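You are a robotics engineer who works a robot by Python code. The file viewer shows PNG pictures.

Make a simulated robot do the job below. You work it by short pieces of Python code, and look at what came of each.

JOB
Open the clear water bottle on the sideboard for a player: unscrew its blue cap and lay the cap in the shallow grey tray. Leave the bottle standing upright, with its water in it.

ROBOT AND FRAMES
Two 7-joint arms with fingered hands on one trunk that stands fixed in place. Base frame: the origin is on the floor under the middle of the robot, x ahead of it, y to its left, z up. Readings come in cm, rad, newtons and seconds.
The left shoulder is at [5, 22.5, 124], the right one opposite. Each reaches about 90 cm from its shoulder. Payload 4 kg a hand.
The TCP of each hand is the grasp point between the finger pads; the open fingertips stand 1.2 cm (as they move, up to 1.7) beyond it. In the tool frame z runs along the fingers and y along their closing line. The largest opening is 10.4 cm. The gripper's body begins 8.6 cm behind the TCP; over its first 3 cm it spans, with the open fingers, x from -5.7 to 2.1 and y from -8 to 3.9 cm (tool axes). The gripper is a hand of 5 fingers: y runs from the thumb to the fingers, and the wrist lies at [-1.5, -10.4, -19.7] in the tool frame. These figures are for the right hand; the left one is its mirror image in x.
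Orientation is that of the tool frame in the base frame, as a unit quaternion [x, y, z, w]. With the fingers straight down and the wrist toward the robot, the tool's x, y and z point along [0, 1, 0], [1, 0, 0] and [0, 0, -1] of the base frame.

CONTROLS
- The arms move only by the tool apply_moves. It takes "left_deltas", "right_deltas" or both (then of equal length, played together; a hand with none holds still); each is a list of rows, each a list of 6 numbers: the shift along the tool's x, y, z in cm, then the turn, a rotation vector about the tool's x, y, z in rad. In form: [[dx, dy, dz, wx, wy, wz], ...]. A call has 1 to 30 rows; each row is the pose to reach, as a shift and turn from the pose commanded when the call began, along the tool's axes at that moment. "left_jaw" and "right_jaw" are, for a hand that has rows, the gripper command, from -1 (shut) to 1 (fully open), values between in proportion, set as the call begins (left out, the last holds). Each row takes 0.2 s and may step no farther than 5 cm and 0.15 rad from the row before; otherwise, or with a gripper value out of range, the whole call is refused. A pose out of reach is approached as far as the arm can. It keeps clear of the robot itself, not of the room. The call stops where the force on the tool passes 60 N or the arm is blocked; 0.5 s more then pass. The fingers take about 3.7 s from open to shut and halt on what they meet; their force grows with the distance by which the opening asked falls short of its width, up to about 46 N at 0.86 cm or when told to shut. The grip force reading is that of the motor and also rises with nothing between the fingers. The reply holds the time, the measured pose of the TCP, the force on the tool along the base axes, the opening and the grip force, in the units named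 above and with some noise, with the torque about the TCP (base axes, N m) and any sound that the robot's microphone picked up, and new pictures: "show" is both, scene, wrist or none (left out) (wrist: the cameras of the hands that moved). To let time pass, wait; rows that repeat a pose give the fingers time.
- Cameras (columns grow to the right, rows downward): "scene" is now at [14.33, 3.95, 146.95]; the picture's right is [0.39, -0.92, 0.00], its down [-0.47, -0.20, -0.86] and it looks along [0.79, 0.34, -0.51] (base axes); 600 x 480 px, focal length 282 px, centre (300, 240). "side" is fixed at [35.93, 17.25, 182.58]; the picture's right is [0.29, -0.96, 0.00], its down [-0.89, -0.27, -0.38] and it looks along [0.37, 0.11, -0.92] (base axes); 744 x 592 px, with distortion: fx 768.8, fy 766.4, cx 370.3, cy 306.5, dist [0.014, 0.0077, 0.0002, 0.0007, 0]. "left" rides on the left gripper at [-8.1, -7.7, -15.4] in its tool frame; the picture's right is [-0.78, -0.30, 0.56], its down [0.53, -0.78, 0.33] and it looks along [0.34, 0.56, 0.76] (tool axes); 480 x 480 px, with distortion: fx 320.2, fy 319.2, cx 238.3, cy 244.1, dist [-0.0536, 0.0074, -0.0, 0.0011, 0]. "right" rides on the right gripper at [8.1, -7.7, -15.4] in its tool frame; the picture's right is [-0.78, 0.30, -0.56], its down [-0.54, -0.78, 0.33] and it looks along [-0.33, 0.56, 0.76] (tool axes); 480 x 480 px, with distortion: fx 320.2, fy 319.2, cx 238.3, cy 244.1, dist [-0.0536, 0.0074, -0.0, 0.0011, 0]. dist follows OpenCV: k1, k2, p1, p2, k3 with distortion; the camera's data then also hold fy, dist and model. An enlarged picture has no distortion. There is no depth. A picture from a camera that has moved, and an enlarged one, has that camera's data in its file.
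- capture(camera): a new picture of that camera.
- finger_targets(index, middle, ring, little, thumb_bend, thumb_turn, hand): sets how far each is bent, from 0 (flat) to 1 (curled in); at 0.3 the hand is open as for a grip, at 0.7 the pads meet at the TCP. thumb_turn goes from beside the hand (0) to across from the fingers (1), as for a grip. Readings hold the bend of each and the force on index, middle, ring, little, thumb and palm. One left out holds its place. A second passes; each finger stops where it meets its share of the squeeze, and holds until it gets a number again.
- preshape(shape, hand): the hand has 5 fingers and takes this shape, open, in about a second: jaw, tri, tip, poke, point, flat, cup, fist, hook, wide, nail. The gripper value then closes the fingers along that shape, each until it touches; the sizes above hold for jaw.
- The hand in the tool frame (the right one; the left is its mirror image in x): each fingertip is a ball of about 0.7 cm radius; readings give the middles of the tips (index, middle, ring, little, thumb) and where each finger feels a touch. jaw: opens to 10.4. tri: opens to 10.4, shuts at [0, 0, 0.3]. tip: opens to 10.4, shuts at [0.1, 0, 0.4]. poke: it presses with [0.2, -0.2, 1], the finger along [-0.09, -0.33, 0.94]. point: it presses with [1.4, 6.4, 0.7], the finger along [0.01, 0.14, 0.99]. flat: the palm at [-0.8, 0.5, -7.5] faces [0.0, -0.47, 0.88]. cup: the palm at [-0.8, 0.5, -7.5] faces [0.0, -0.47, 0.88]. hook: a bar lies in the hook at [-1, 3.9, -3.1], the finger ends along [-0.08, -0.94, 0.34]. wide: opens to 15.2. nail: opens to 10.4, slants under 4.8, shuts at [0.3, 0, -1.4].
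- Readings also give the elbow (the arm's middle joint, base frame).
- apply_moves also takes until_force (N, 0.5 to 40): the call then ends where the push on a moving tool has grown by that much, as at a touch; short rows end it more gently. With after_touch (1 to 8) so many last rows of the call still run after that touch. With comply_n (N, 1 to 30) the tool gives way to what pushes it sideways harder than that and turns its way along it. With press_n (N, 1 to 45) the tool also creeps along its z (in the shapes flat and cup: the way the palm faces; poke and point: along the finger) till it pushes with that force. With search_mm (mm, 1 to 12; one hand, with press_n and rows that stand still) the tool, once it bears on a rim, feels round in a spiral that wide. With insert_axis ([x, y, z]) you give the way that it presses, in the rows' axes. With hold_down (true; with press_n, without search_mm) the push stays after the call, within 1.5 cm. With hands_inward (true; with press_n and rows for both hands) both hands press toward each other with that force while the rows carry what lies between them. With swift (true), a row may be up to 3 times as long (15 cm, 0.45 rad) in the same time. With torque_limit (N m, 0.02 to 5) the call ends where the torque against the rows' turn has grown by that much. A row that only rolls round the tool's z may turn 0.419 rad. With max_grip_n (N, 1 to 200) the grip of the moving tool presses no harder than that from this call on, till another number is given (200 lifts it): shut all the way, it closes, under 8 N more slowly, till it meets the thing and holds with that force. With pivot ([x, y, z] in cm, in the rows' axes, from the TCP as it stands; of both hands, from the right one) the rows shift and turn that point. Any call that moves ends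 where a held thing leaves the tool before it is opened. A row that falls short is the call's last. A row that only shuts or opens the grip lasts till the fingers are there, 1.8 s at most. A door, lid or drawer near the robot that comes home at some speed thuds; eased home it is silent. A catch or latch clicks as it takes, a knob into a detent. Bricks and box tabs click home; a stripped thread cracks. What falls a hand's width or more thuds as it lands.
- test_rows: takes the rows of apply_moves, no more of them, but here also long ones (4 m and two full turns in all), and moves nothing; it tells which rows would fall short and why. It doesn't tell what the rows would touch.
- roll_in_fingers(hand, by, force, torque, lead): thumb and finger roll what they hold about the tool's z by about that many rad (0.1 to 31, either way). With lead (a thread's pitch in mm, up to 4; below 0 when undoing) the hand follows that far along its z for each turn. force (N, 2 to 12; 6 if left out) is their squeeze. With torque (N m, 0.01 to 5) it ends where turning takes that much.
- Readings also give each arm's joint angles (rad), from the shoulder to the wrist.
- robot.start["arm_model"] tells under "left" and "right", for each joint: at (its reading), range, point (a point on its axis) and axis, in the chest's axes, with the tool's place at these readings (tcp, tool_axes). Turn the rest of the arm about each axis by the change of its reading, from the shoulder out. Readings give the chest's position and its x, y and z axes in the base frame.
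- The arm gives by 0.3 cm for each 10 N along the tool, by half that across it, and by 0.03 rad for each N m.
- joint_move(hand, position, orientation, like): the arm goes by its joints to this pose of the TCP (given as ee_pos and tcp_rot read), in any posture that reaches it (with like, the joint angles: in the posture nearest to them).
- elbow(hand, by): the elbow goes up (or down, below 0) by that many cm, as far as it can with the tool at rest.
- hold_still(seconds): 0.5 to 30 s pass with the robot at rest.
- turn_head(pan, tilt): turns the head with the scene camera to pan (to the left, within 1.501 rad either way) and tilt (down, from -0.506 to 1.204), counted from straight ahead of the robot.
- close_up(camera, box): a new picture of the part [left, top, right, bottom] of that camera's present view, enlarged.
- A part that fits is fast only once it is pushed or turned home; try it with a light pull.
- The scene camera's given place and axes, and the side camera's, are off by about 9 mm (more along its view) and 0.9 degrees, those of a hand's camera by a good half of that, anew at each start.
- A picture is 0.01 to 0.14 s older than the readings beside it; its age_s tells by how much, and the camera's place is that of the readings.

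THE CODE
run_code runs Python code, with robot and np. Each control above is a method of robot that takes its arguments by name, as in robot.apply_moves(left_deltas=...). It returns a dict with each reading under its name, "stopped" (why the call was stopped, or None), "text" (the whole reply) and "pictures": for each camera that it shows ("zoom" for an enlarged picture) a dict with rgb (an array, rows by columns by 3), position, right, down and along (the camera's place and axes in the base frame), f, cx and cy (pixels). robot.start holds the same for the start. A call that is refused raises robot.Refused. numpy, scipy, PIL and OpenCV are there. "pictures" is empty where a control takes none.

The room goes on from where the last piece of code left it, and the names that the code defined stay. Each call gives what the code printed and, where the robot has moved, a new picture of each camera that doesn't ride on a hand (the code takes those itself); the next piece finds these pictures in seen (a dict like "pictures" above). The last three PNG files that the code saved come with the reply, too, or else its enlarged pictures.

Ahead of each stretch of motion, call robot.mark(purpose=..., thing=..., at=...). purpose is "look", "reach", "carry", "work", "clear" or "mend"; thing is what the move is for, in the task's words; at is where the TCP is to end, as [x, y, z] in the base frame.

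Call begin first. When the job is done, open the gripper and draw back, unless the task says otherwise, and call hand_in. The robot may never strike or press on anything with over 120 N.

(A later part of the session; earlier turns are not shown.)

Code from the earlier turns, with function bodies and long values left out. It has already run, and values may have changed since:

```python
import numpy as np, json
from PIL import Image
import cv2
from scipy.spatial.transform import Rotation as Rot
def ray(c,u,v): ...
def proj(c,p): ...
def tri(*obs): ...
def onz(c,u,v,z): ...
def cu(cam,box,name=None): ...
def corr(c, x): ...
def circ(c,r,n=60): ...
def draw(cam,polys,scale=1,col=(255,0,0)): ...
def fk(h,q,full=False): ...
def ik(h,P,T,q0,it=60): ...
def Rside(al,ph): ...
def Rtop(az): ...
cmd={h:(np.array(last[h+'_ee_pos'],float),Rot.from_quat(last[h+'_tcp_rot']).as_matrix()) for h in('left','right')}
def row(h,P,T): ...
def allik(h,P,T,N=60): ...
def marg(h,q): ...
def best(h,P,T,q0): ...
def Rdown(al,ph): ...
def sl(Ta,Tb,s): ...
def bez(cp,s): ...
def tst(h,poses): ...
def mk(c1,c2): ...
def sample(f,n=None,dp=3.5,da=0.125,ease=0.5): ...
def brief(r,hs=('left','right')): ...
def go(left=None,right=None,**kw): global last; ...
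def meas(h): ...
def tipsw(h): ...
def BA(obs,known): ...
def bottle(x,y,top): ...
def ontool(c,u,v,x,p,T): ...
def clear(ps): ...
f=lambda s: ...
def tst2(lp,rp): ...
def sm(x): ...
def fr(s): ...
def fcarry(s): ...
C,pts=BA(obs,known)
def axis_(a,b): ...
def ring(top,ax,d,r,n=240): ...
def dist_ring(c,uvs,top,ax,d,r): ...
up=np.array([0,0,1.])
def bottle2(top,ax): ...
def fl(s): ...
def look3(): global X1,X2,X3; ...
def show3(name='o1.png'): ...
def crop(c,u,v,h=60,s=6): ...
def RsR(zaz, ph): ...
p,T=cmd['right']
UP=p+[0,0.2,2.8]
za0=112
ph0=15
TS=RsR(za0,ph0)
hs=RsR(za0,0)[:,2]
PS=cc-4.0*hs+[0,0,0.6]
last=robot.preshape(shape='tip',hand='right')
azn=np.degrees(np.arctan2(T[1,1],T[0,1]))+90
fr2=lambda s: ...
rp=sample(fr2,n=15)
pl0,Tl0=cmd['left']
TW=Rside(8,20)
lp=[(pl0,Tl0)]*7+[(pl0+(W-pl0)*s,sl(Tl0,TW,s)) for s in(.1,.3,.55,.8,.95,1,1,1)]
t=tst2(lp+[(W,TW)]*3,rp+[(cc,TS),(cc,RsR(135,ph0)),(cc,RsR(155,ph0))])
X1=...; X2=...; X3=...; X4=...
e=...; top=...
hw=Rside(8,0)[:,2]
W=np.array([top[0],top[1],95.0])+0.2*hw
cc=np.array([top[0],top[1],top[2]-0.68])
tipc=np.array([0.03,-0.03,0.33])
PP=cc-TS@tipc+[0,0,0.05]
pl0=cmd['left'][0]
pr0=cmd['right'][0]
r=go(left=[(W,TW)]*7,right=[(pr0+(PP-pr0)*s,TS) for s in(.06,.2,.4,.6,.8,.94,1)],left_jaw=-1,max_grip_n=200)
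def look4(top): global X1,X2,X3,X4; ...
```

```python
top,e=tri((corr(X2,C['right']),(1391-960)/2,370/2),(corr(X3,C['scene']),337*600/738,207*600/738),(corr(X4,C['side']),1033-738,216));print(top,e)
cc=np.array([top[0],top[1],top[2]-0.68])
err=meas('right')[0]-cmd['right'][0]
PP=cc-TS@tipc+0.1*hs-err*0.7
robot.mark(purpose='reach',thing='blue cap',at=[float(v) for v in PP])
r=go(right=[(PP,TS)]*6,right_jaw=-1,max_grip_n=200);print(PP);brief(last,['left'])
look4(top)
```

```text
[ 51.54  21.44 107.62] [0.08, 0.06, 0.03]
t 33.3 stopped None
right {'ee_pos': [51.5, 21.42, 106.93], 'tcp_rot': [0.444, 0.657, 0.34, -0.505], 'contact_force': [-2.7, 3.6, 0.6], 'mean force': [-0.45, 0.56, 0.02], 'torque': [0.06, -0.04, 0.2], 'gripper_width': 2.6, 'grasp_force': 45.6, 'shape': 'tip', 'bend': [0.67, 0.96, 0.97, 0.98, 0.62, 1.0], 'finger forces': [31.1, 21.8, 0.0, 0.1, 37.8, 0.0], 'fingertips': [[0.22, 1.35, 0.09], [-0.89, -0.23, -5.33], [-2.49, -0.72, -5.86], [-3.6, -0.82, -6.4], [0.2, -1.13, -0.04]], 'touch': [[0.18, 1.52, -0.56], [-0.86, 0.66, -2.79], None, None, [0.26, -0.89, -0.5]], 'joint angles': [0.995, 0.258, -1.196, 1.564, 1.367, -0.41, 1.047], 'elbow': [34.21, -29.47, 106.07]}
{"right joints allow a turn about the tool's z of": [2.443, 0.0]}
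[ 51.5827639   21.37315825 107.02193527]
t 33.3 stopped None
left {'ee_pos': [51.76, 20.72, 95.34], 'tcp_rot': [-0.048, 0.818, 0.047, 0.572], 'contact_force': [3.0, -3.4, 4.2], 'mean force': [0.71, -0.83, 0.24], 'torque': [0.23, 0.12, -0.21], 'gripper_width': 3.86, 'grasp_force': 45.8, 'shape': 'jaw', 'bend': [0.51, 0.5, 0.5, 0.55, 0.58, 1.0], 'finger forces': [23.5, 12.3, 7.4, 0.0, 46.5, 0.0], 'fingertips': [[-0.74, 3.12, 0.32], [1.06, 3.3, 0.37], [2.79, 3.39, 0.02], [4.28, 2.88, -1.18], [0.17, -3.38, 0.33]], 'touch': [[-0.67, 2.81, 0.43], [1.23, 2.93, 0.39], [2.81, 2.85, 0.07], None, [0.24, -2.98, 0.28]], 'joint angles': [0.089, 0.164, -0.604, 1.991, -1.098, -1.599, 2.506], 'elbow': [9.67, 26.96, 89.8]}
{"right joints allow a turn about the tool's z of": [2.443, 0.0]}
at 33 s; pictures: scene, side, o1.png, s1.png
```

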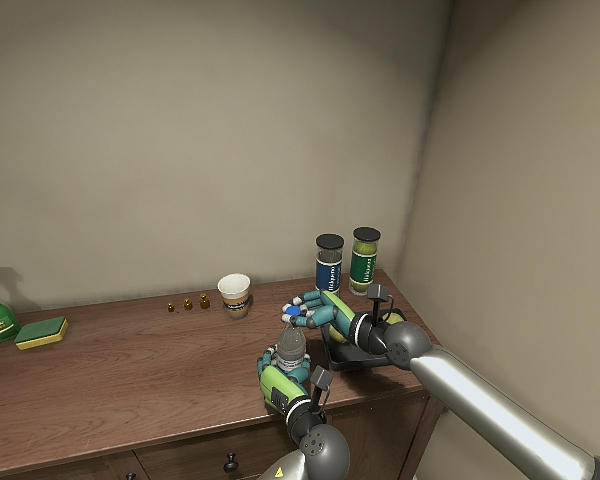

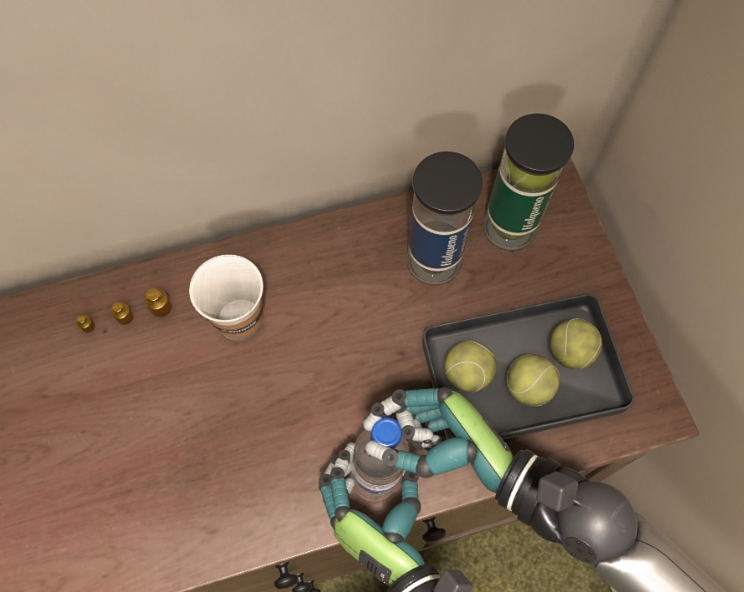

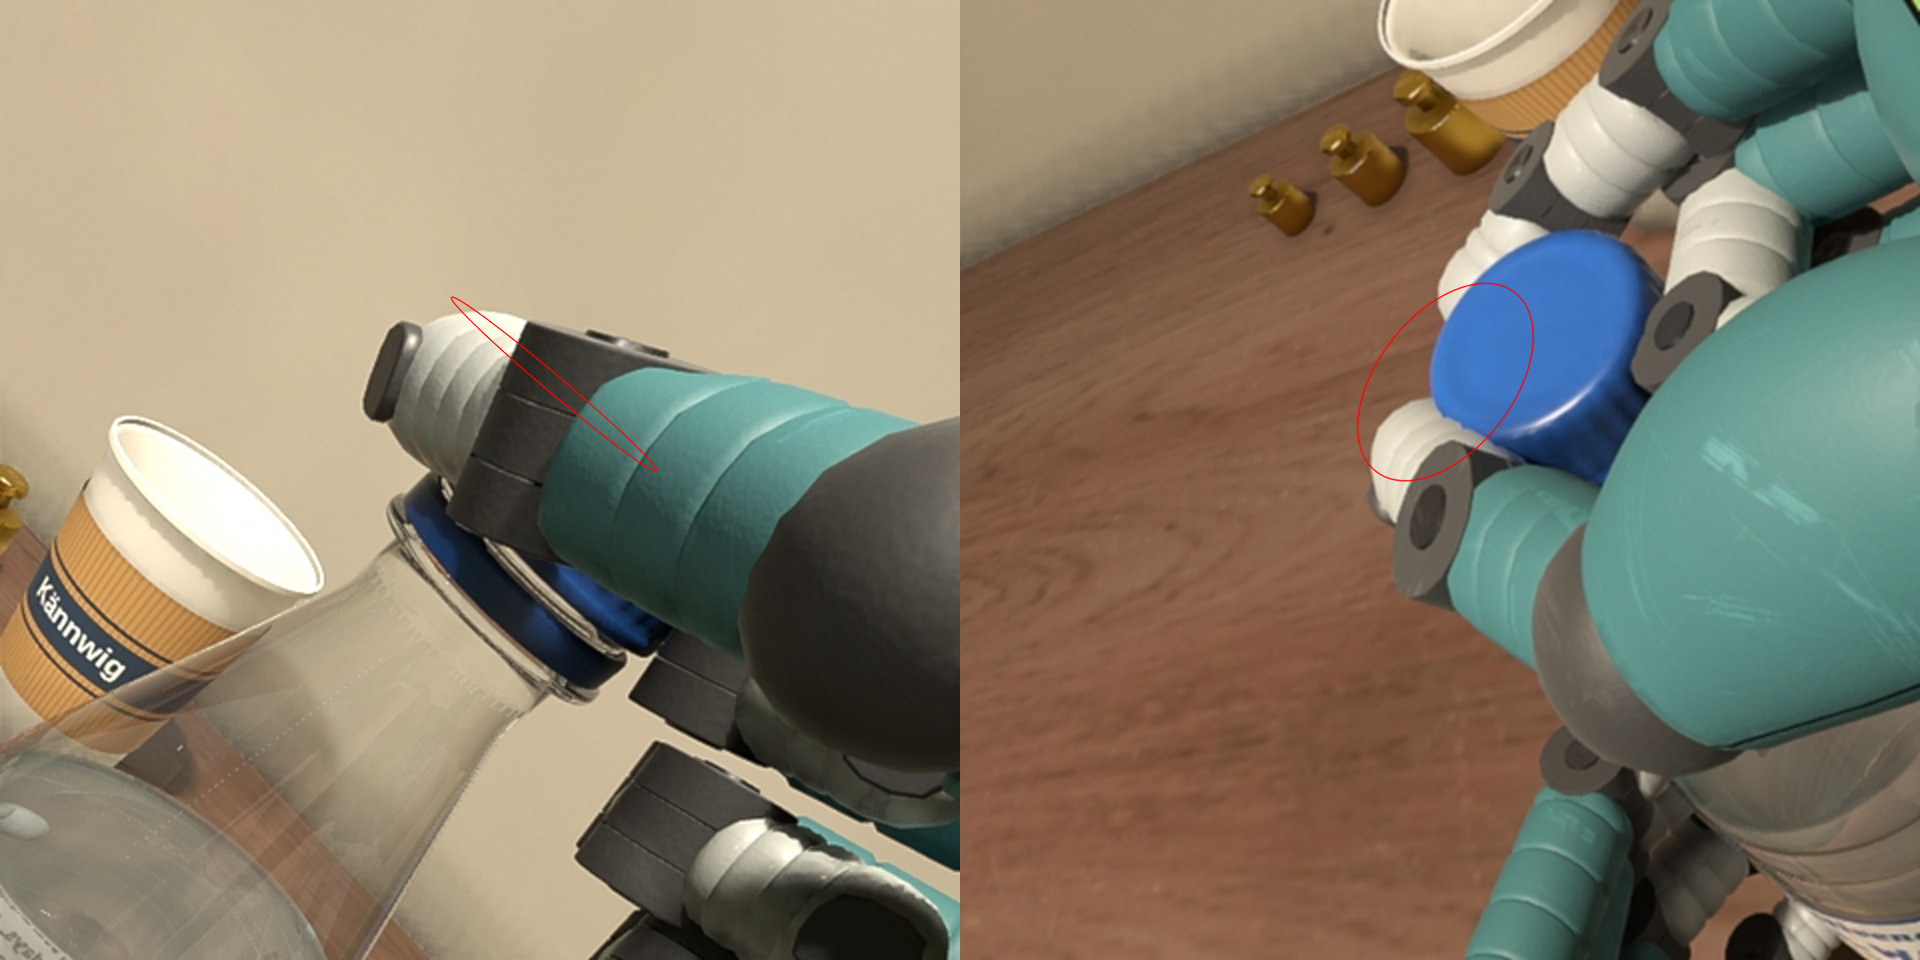

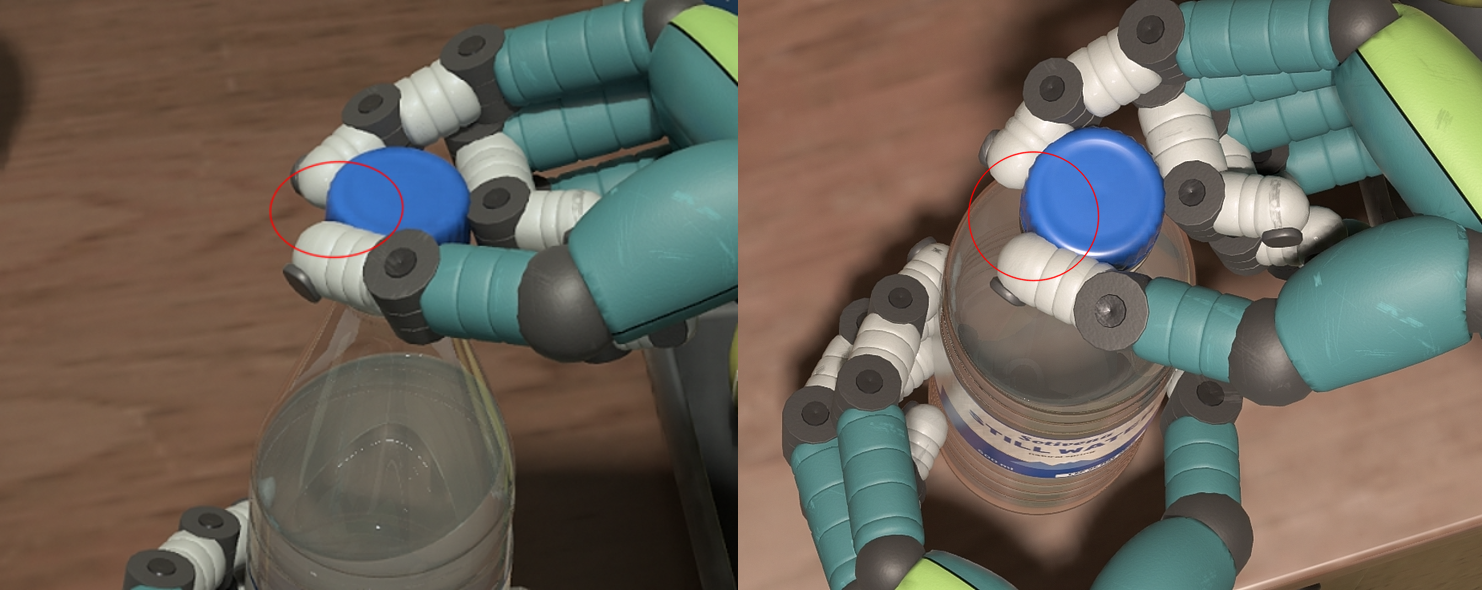

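```python
top2,e=tri((corr(X2,C['right']),(1530-960)/2,332/2),(corr(X3,C['scene']),400*600/738,195*600/738),(corr(X4,C['side']),1095-738,194));print(top2,e)
pm,Tm=meas('right');capR=Tm.T@(top2-[0,0,0.68]-pm);print(capR)
c0=cmd['right'][0]+TS@capR
c1=np.array([51.75,21.05,c0[2]-0.15]);print(c0,c1)
def side_pose(c,za):
    T=RsR(za,ph0);return c-T@capR,T
rp=[side_pose(c0+(c1-c0)*s,za0+a) for s,a in((.4,0),(.8,2),(1,6),(1,11),(1,16),(1,22),(1,28))]
robot.mark(purpose='work',thing='blue cap',at=[float(v) for v in rp[-1][0]])
r=go(right=rp,torque_limit=1.5);brief(last,['left'])
look4(np.array([c1[0],c1[1],107.55]))
```

```text
[ 52.4   20.31 107.59] [0.09, 0.05, 0.04]
[-0.37152596  0.41934423 -1.31476951]
[ 52.4833336   20.2635957  107.00335614] [ 51.75        21.05       106.85335614]
t 35.1 stopped None
right {'ee_pos': [50.59, 21.6, 106.81], 'tcp_rot': [0.274, 0.744, 0.212, -0.571], 'contact_force': [0.8, 2.4, -0.2], 'torque': [0.03, -0.15, -0.34], 'gripper_width': 2.09, 'grasp_force': 46.0, 'shape': 'tip', 'bend': [0.7, 1.0, 1.0, 1.0, 0.63, 1.0], 'finger forces': [27.0, 38.5, 0.1, 0.1, 43.2, 0.1], 'fingertips': [[0.21, 1.11, 0.04], [-0.79, -0.1, -6.21], [-2.46, -0.36, -6.57], [-3.72, -0.57, -6.96], [0.31, -1.02, -0.02]], 'touch': [[0.1, 1.13, -0.64], [-0.75, 0.9, -2.98], None, None, [0.3, -1.13, -1.1]], 'joint angles': [1.021, 0.045, -1.007, 1.107, 2.049, -0.997, 0.169], 'elbow': [35.42, -22.44, 106.36]}
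{"right joints allow a turn about the tool's z of": [1.745, -0.873]}
t 35.1 stopped None
left {'ee_pos': [51.59, 20.86, 95.29], 'tcp_rot': [-0.054, 0.818, 0.051, 0.57], 'contact_force': [-1.3, -1.3, 1.0], 'torque': [0.25, 0.13, 0.4], 'gripper_width': 3.88, 'grasp_force': 45.9, 'shape': 'jaw', 'bend': [0.51, 0.51, 0.51, 0.55, 0.55, 1.0], 'finger forces': [24.7, 11.8, 5.7, 0.0, 43.9, 0.1], 'fingertips': [[-0.74, 3.12, 0.32], [1.02, 3.18, 0.38], [2.73, 3.27, -0.03], [4.28, 2.88, -1.18], [-0.12, -3.47, 0.32]], 'touch': [[-0.73, 2.81, 0.37], [1.01, 2.75, 0.31], [2.73, 2.83, -0.09], None, [-0.09, -2.94, 0.25]], 'joint angles': [0.087, 0.159, -0.604, 1.99, -1.103, -1.611, 2.508], 'elbow': [9.97, 26.91, 89.52]}
{"right joints allow a turn about the tool's z of": [1.745, -0.873]}
at 35 s; pictures: scene, side, o1.png, s1.png
```

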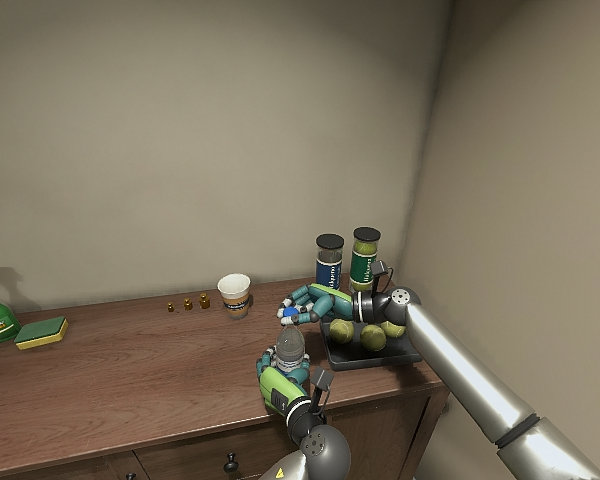

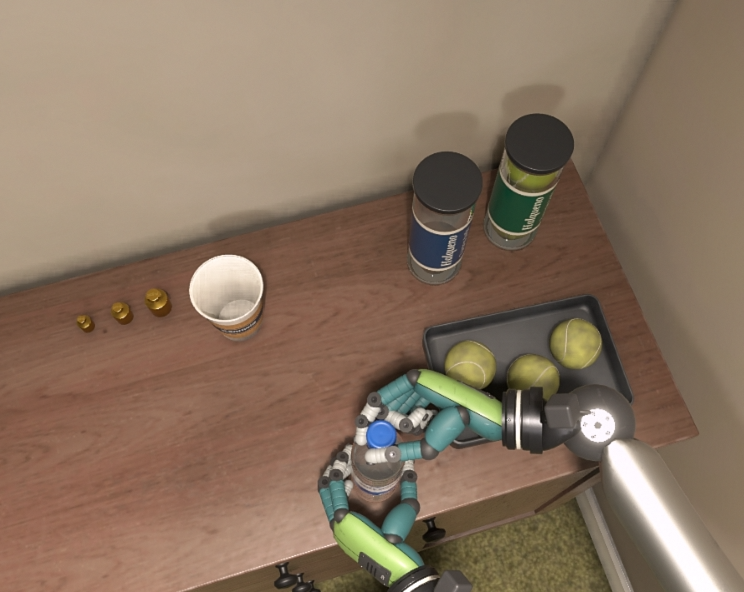

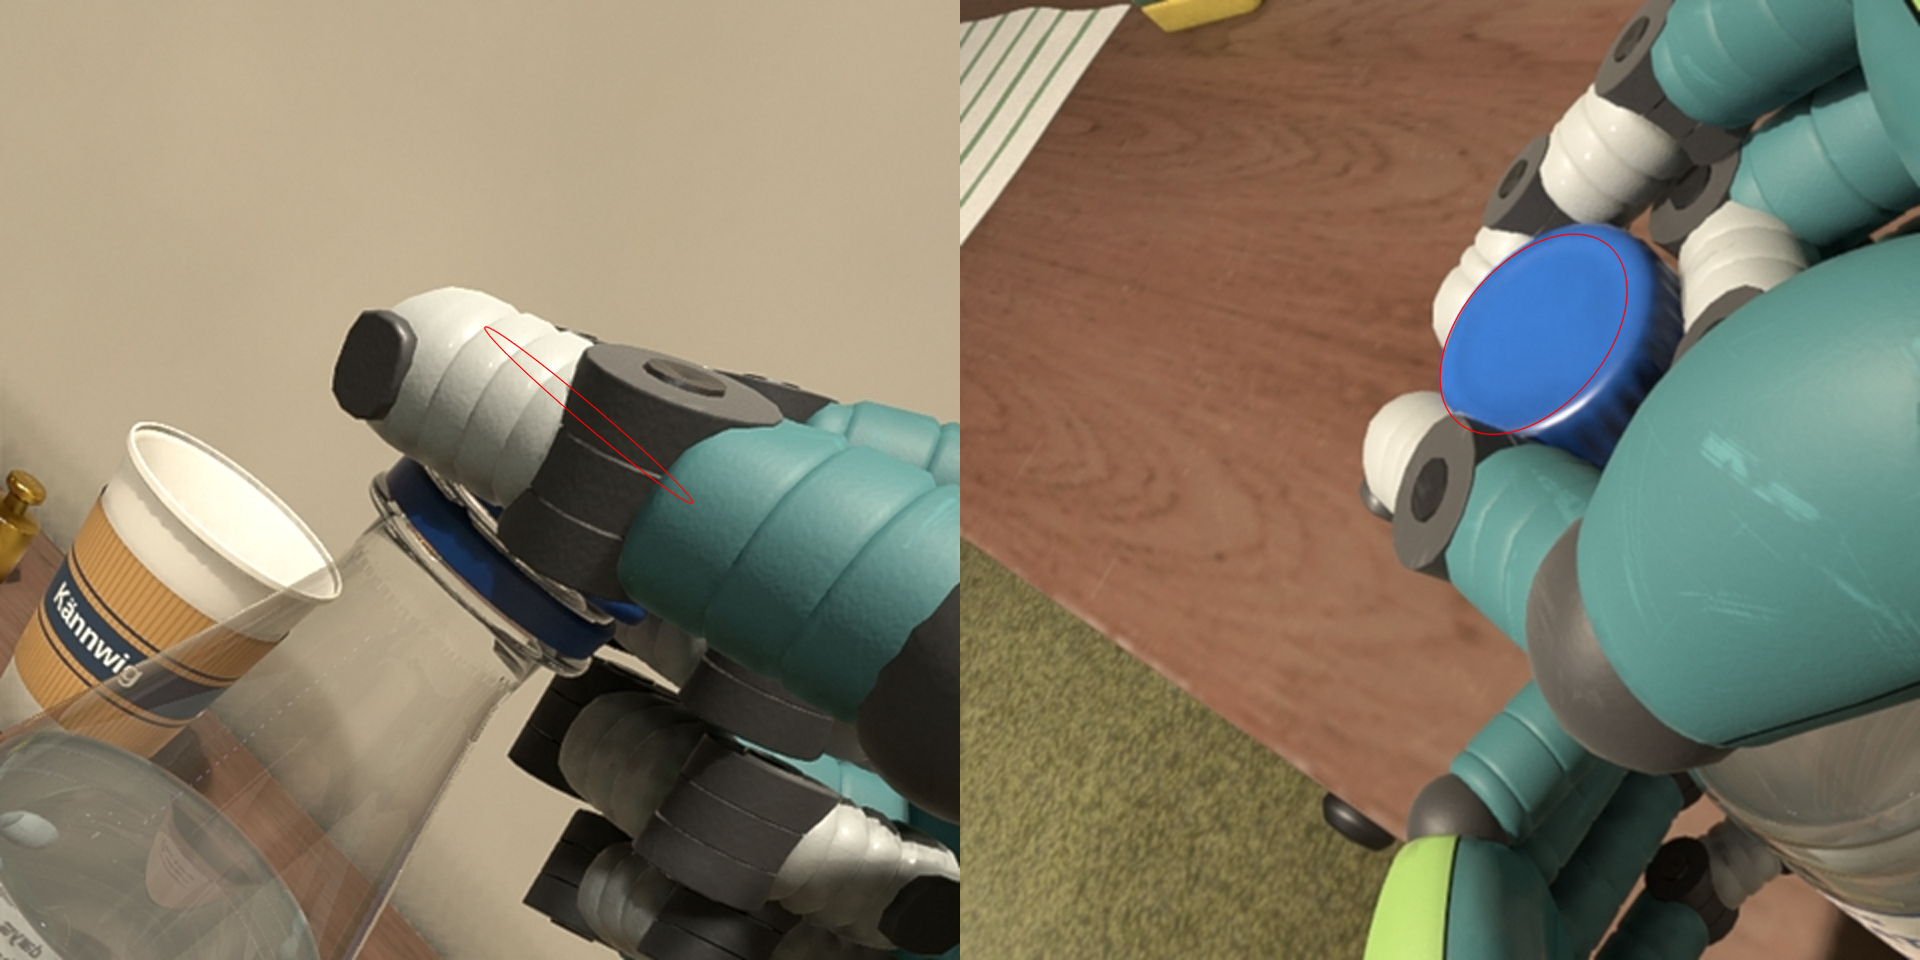

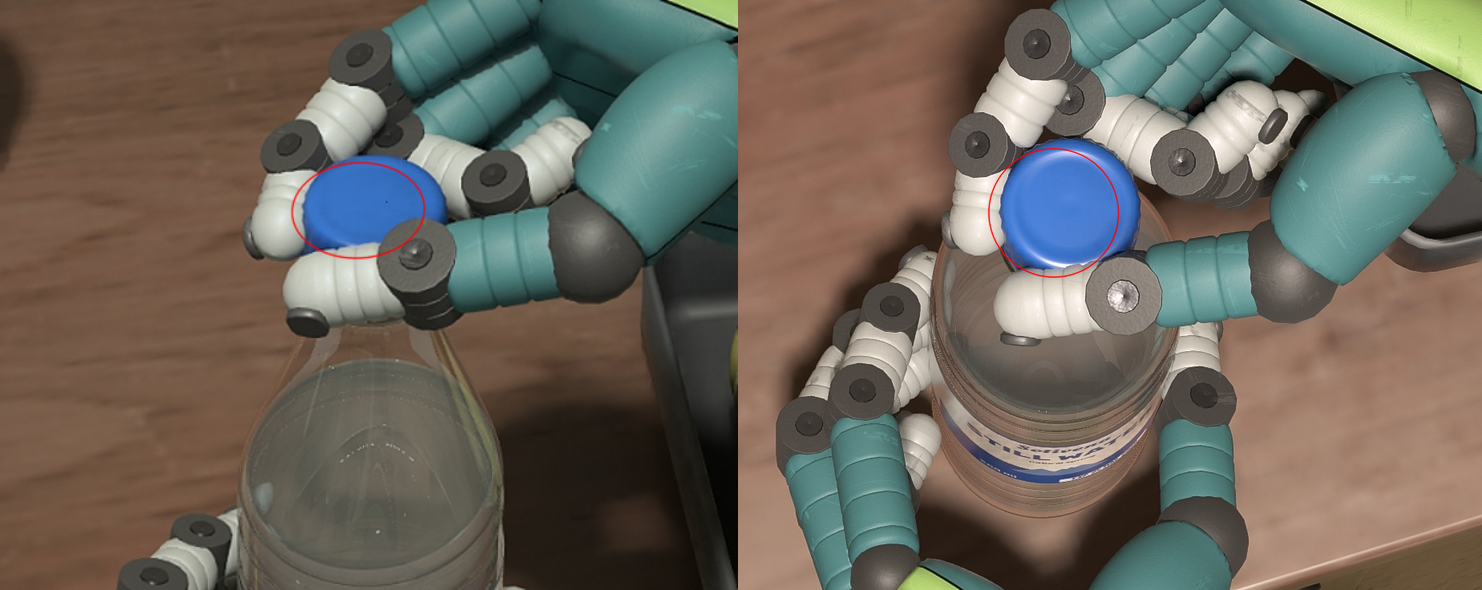

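```python
top2,e=tri((corr(X2,C['right']),(1547-960)/2,326/2),(corr(X3,C['scene']),374*600/738,204*600/738),(corr(X4,C['side']),1070-738,205));print(top2,e)
pm,Tm=meas('right');capR=Tm.T@(top2-[0,0,0.68]-pm);print(capR)
c0=cmd['right'][0]+cmd['right'][1]@capR;c1=np.array([51.75,21.05,c0[2]+0.02])
bc=np.array([51.65,21.0,0])
def left_pose(a):
    Rm=Rot.from_euler('z',a-8,degrees=True).as_matrix();return bc+Rm@(W-bc),Rm@TW
ss=np.array([.06,.18,.34,.5,.66,.82,.94,1])
rp=[side_pose(c0+(c1-c0)*min(1,2*s),140+13*s) for s in ss];lp=[left_pose(8-28*s) for s in ss]
t=tst2(lp,rp);print(t.split('\n')[0])
Q0=cu('side',[320,400,444,499])
if t.startswith('every'):
    robot.mark(purpose='work',thing='blue cap',at=[float(v) for v in rp[-1][0]])
    r=go(left=lp,right=rp,torque_limit=1.0)
    look4(np.array([c1[0],c1[1],107.55]))
```

```text
[ 51.98  20.77 107.52] [0.03, 0.03, 0.02]
[-0.38296883  0.27299839 -1.54942143]
every row is in reach
t 37.0 stopped None
left {'ee_pos': [51.66, 20.84, 95.11], 'tcp_rot': [0.147, 0.809, -0.097, 0.561], 'contact_force': [-1.0, 0.1, -0.4], 'torque': [-0.11, 0.07, 0.07], 'gripper_width': 3.83, 'grasp_force': 46.3, 'shape': 'jaw', 'bend': [0.52, 0.52, 0.52, 0.55, 0.55, 0.99], 'finger forces': [25.8, 11.2, 6.1, 0.1, 42.8, 0.0], 'fingertips': [[-0.74, 3.12, 0.32], [1.13, 3.2, 0.28], [2.78, 3.17, 0.01], [4.28, 2.88, -1.18], [-0.2, -3.33, 0.35]], 'touch': [[-0.73, 2.86, 0.42], [0.97, 2.76, 0.3], [2.66, 2.73, -0.03], None, [-0.16, -3.0, 0.3]], 'joint angles': [-0.019, 0.517, -0.548, 2.192, -0.695, -1.204, 2.475], 'elbow': [6.15, 38.96, 92.98]}
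right {'ee_pos': [50.4, 21.38, 106.71], 'tcp_rot': [0.186, 0.772, 0.145, -0.591], 'contact_force': [1.4, -1.6, -0.3], 'torque': [0.04, -0.27, -0.03], 'gripper_width': 1.99, 'grasp_force': 46.2, 'shape': 'tip', 'bend': [0.71, 1.0, 1.0, 1.0, 0.63, 1.0], 'finger forces': [35.2, 49.5, 0.0, 0.0, 46.7, 0.1], 'fingertips': [[0.14, 0.93, 0.05], [-0.79, -0.1, -6.21], [-2.46, -0.36, -6.57], [-3.72, -0.57, -6.96], [0.43, -0.99, 0.02]], 'touch': [[0.26, 1.33, -0.7], [-0.8, 0.79, -3.1], None, None, [0.33, -1.21, -1.08]], 'joint angles': [1.168, -0.089, -1.108, 0.744, 2.293, -1.281, -0.089], 'elbow': [37.45, -17.38, 111.41]}
{"left joints allow a turn about the tool's z of": [3.665, -1.92], "right joints allow a turn about the tool's z of": [1.396, -0.349]}
at 37 s; pictures: scene, side, o1.png, s1.png
```

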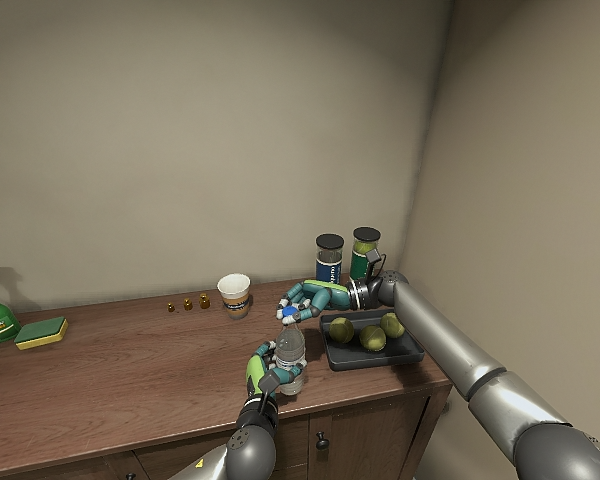

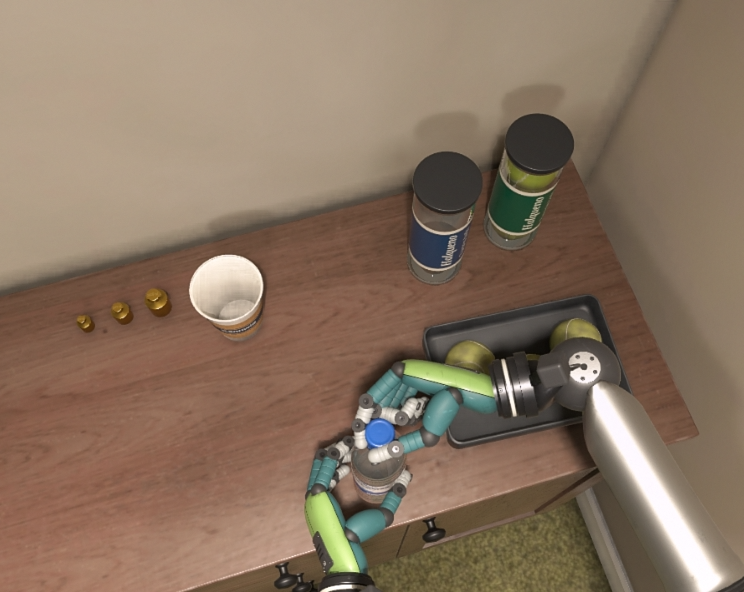

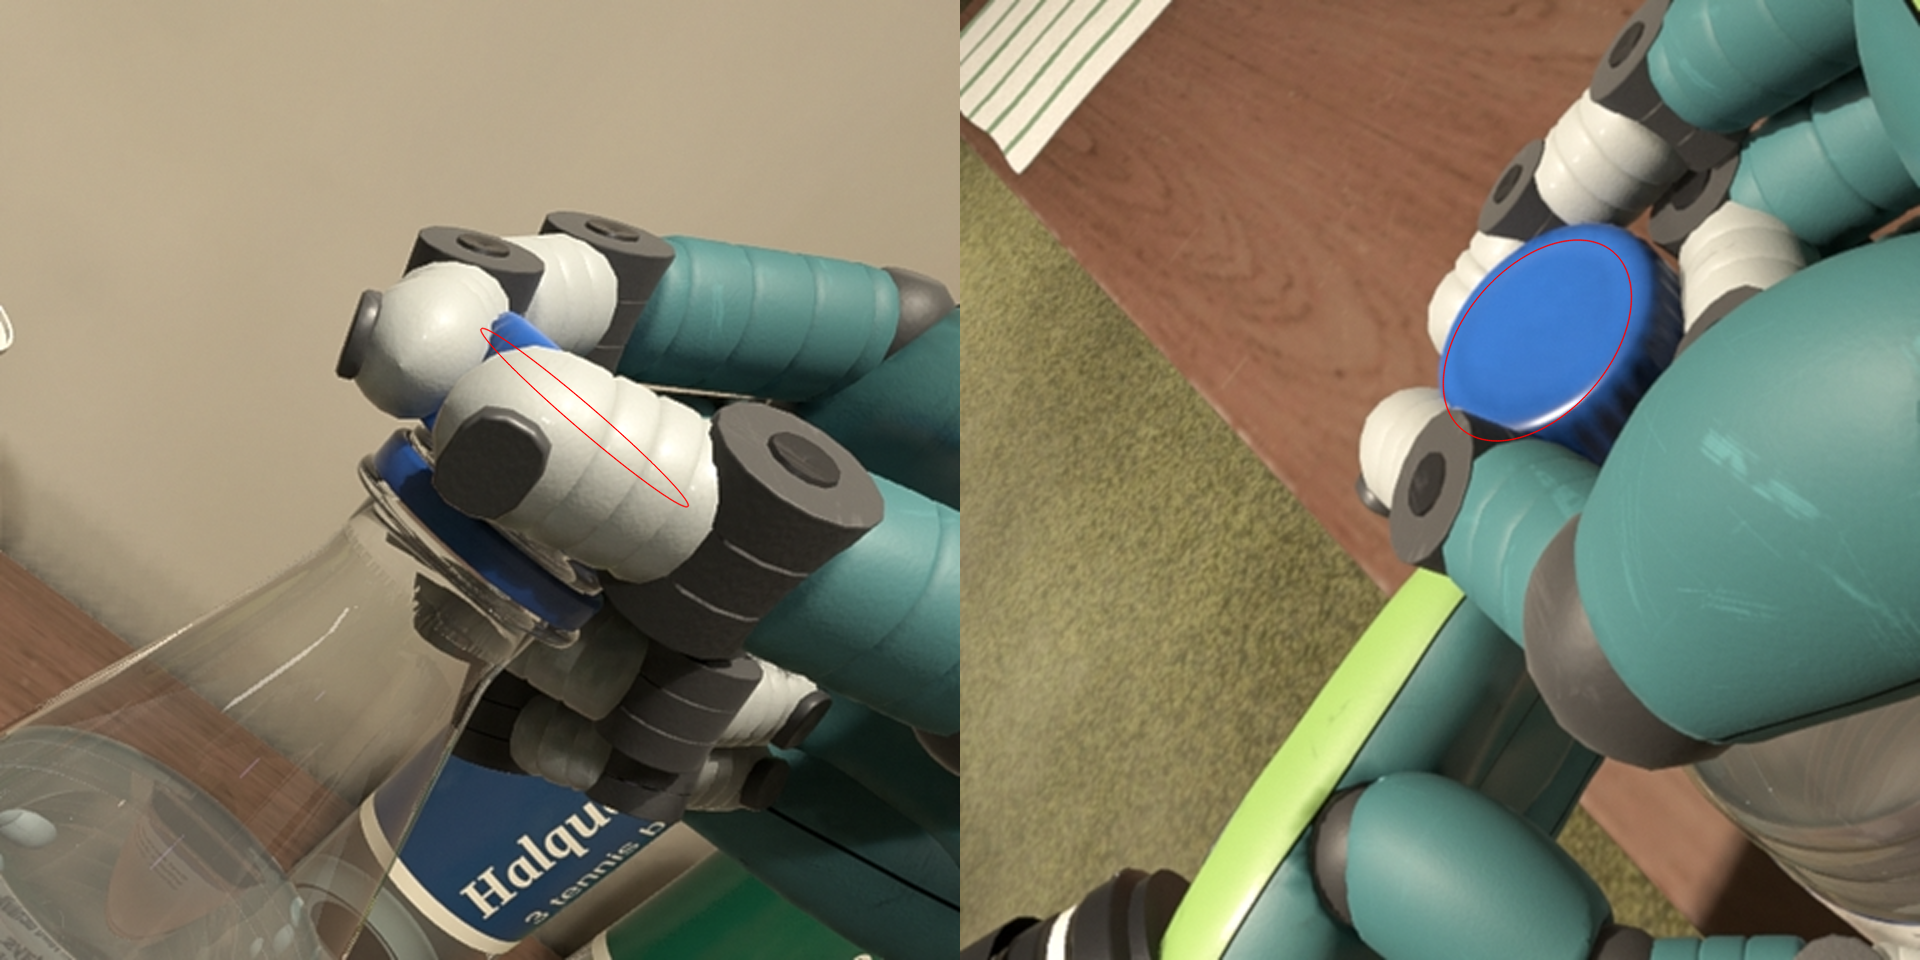

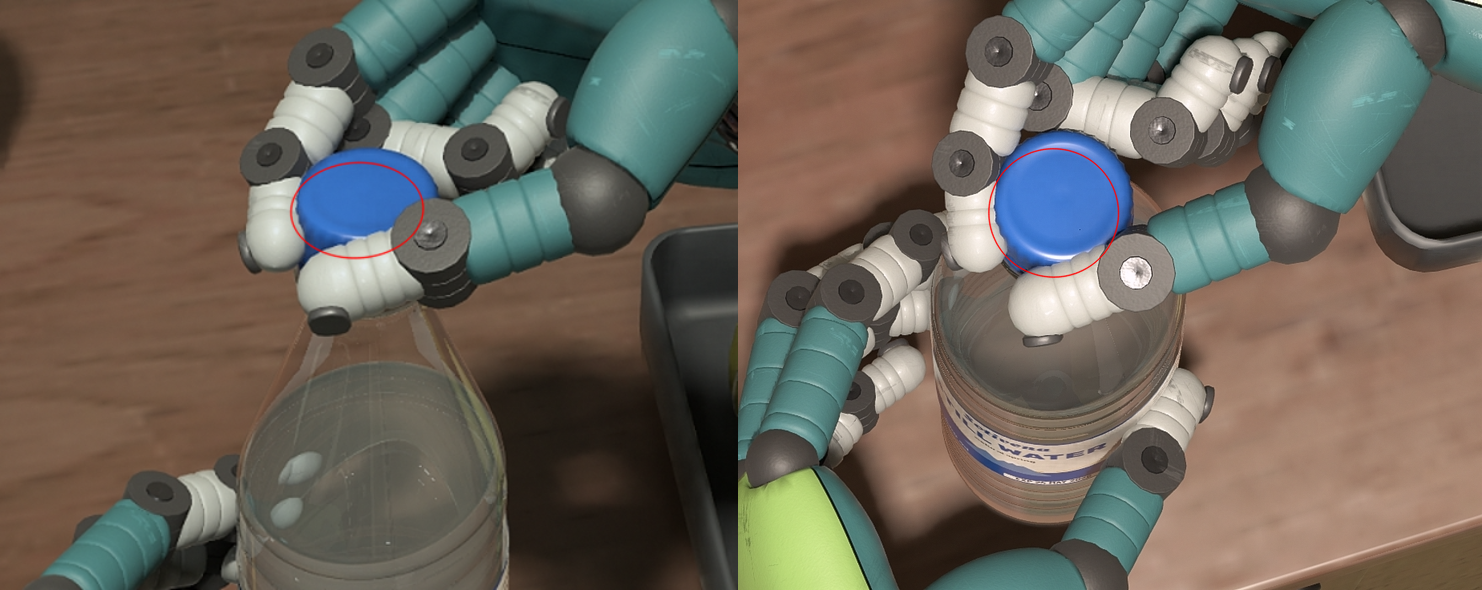

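```python
p,T=cmd['right'];hs2=RsR(153,0)[:,2]
HOV=np.array([51.9,21.0,111.3]);az0=-20
pb=p-1.3*hs2
fr3=lambda s:(bez([pb,pb-1.0*hs2+[0,0,4.5],HOV+[0.3,-0.3,0.8],HOV],s),RsR(153+(az0+90-153)*sm((s-0.12)/0.88),15+75*sm((s-0.08)/0.92)))
rp=[(p,T)]*2+[(p-0.3*hs2,T),(p-0.8*hs2,T),(pb,T)]+sample(fr3,dp=1.3,da=0.135)
lp=[cmd['left']]*len(rp)
t=tst2(lp,rp);print(len(rp),t.split('\n')[0])
if t.startswith('every'):
    robot.mark(purpose='reach',thing='blue cap',at=[51.9,21.0,107.4])
    r=go(left=lp,right=rp,right_jaw=0.1,max_grip_n=30)
    last=robot.preshape(shape='tri',hand='right');brief(last)
    X1=cu('left',[130,60,470,400]);X2=cu('right',[80,220,300,440]);X3=cu('scene',[225,300,350,400]);K1=cu('left',[320,70,440,190])
    pl=bottle2(np.array([51.75,21.0,107.55]),up)
    Image.fromarray(np.hstack([draw(corr(X1,C['left']),pl,2),draw(corr(X2,C['right']),pl,2)])).save('o1.png')
    Image.fromarray(np.hstack([draw(corr(X3,C['scene']),pl,2)[:,200:1000],draw(K1,[],2)])).save('s1.png')
```

```text
23 every row is in reach
t 43.0 stopped None
left {'ee_pos': [51.7, 20.77, 95.26], 'tcp_rot': [0.149, 0.807, -0.094, 0.563], 'contact_force': [1.2, 0.5, 0.5], 'torque': [0.06, -0.06, -0.01], 'gripper_width': 4.3, 'grasp_force': 30.1, 'shape': 'jaw', 'bend': [0.51, 0.5, 0.5, 0.55, 0.55, 1.0], 'finger forces': [16.3, 8.8, 4.0, 0.1, 29.0, 0.0], 'fingertips': [[-0.49, 3.18, 0.45], [1.07, 3.28, 0.44], [2.68, 3.26, 0.17], [4.28, 2.88, -1.18], [-0.01, -3.43, 0.28]], 'touch': [[-0.51, 2.86, 0.32], [1.18, 2.95, 0.41], [2.71, 2.95, 0.15], None, [-0.03, -2.97, 0.31]], 'joint angles': [-0.019, 0.517, -0.55, 2.19, -0.698, -1.203, 2.475], 'elbow': [6.15, 38.96, 92.98]}
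right {'ee_pos': [51.86, 20.78, 111.18], 'tcp_rot': [0.82, 0.573, -0.002, -0.001], 'contact_force': [-0.3, 0.2, 0.3], 'torque': [0.0, 0.0, -0.01], 'gripper_width': 5.7, 'grasp_force': 0.0, 'shape': 'tip', 'bend': [0.48, 0.93, 0.95, 0.96, 0.48, 1.0], 'finger forces': [0.0, 0.0, 0.0, 0.1, 0.1, 0.0], 'fingertips': [[0.0, 3.53, 0.35], [-0.87, -0.38, -4.74], [-2.52, -0.7, -5.57], [-3.58, -0.81, -6.1], [0.02, -3.65, 0.29]], 'joint angles': [1.812, -0.319, -1.634, 1.173, 1.213, -1.695, 1.801], 'elbow': [36.42, -9.5, 131.9]}
{"left joints allow a turn about the tool's z of": [3.665, -1.92], "right joints allow a turn about the tool's z of": [0.175, -2.618]}
t 43.9 stopped None
left {'ee_pos': [51.69, 20.78, 95.25], 'tcp_rot': [0.149, 0.807, -0.094, 0.563], 'contact_force': [1.0, -0.8, -0.7], 'torque': [0.04, -0.03, 0.0], 'gripper_width': 4.3, 'grasp_force': 29.8, 'shape': 'jaw', 'bend': [0.51, 0.5, 0.5, 0.55, 0.55, 1.0], 'finger forces': [16.3, 8.8, 4.0, 0.1, 29.1, 0.0], 'fingertips': [[-0.49, 3.18, 0.45], [1.07, 3.28, 0.44], [2.68, 3.26, 0.17], [4.28, 2.88, -1.18], [-0.01, -3.43, 0.28]], 'touch': [[-0.53, 2.87, 0.37], [1.07, 2.98, 0.45], [2.69, 2.91, 0.18], None, [-0.02, -3.01, 0.31]], 'joint angles': [-0.019, 0.518, -0.55, 2.19, -0.698, -1.203, 2.475], 'elbow': [6.15, 38.96, 92.98]}
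right {'ee_pos': [51.86, 20.83, 111.16], 'tcp_rot': [0.818, 0.575, 0.0, 0.0], 'contact_force': [0.0, 0.3, 0.0], 'torque': [-0.05, -0.03, -0.01], 'gripper_width': 10.04, 'grasp_force': 0.0, 'shape': 'tri', 'bend': [0.31, 0.34, 0.95, 0.96, 0.33, 0.97], 'finger forces': [0.0, 0.0, 0.1, 0.0, 0.0, 0.0], 'fingertips': [[0.75, 5.87, 0.31], [-0.88, 5.43, 0.34], [-2.52, -0.7, -5.57], [-3.58, -0.81, -6.1], [0.01, -5.94, 0.19]], 'joint angles': [1.812, -0.319, -1.635, 1.175, 1.213, -1.693, 1.801], 'elbow': [36.42, -9.5, 131.9]}
{}
at 44 s; pictures: scene, side, o1.png, s1.png
```

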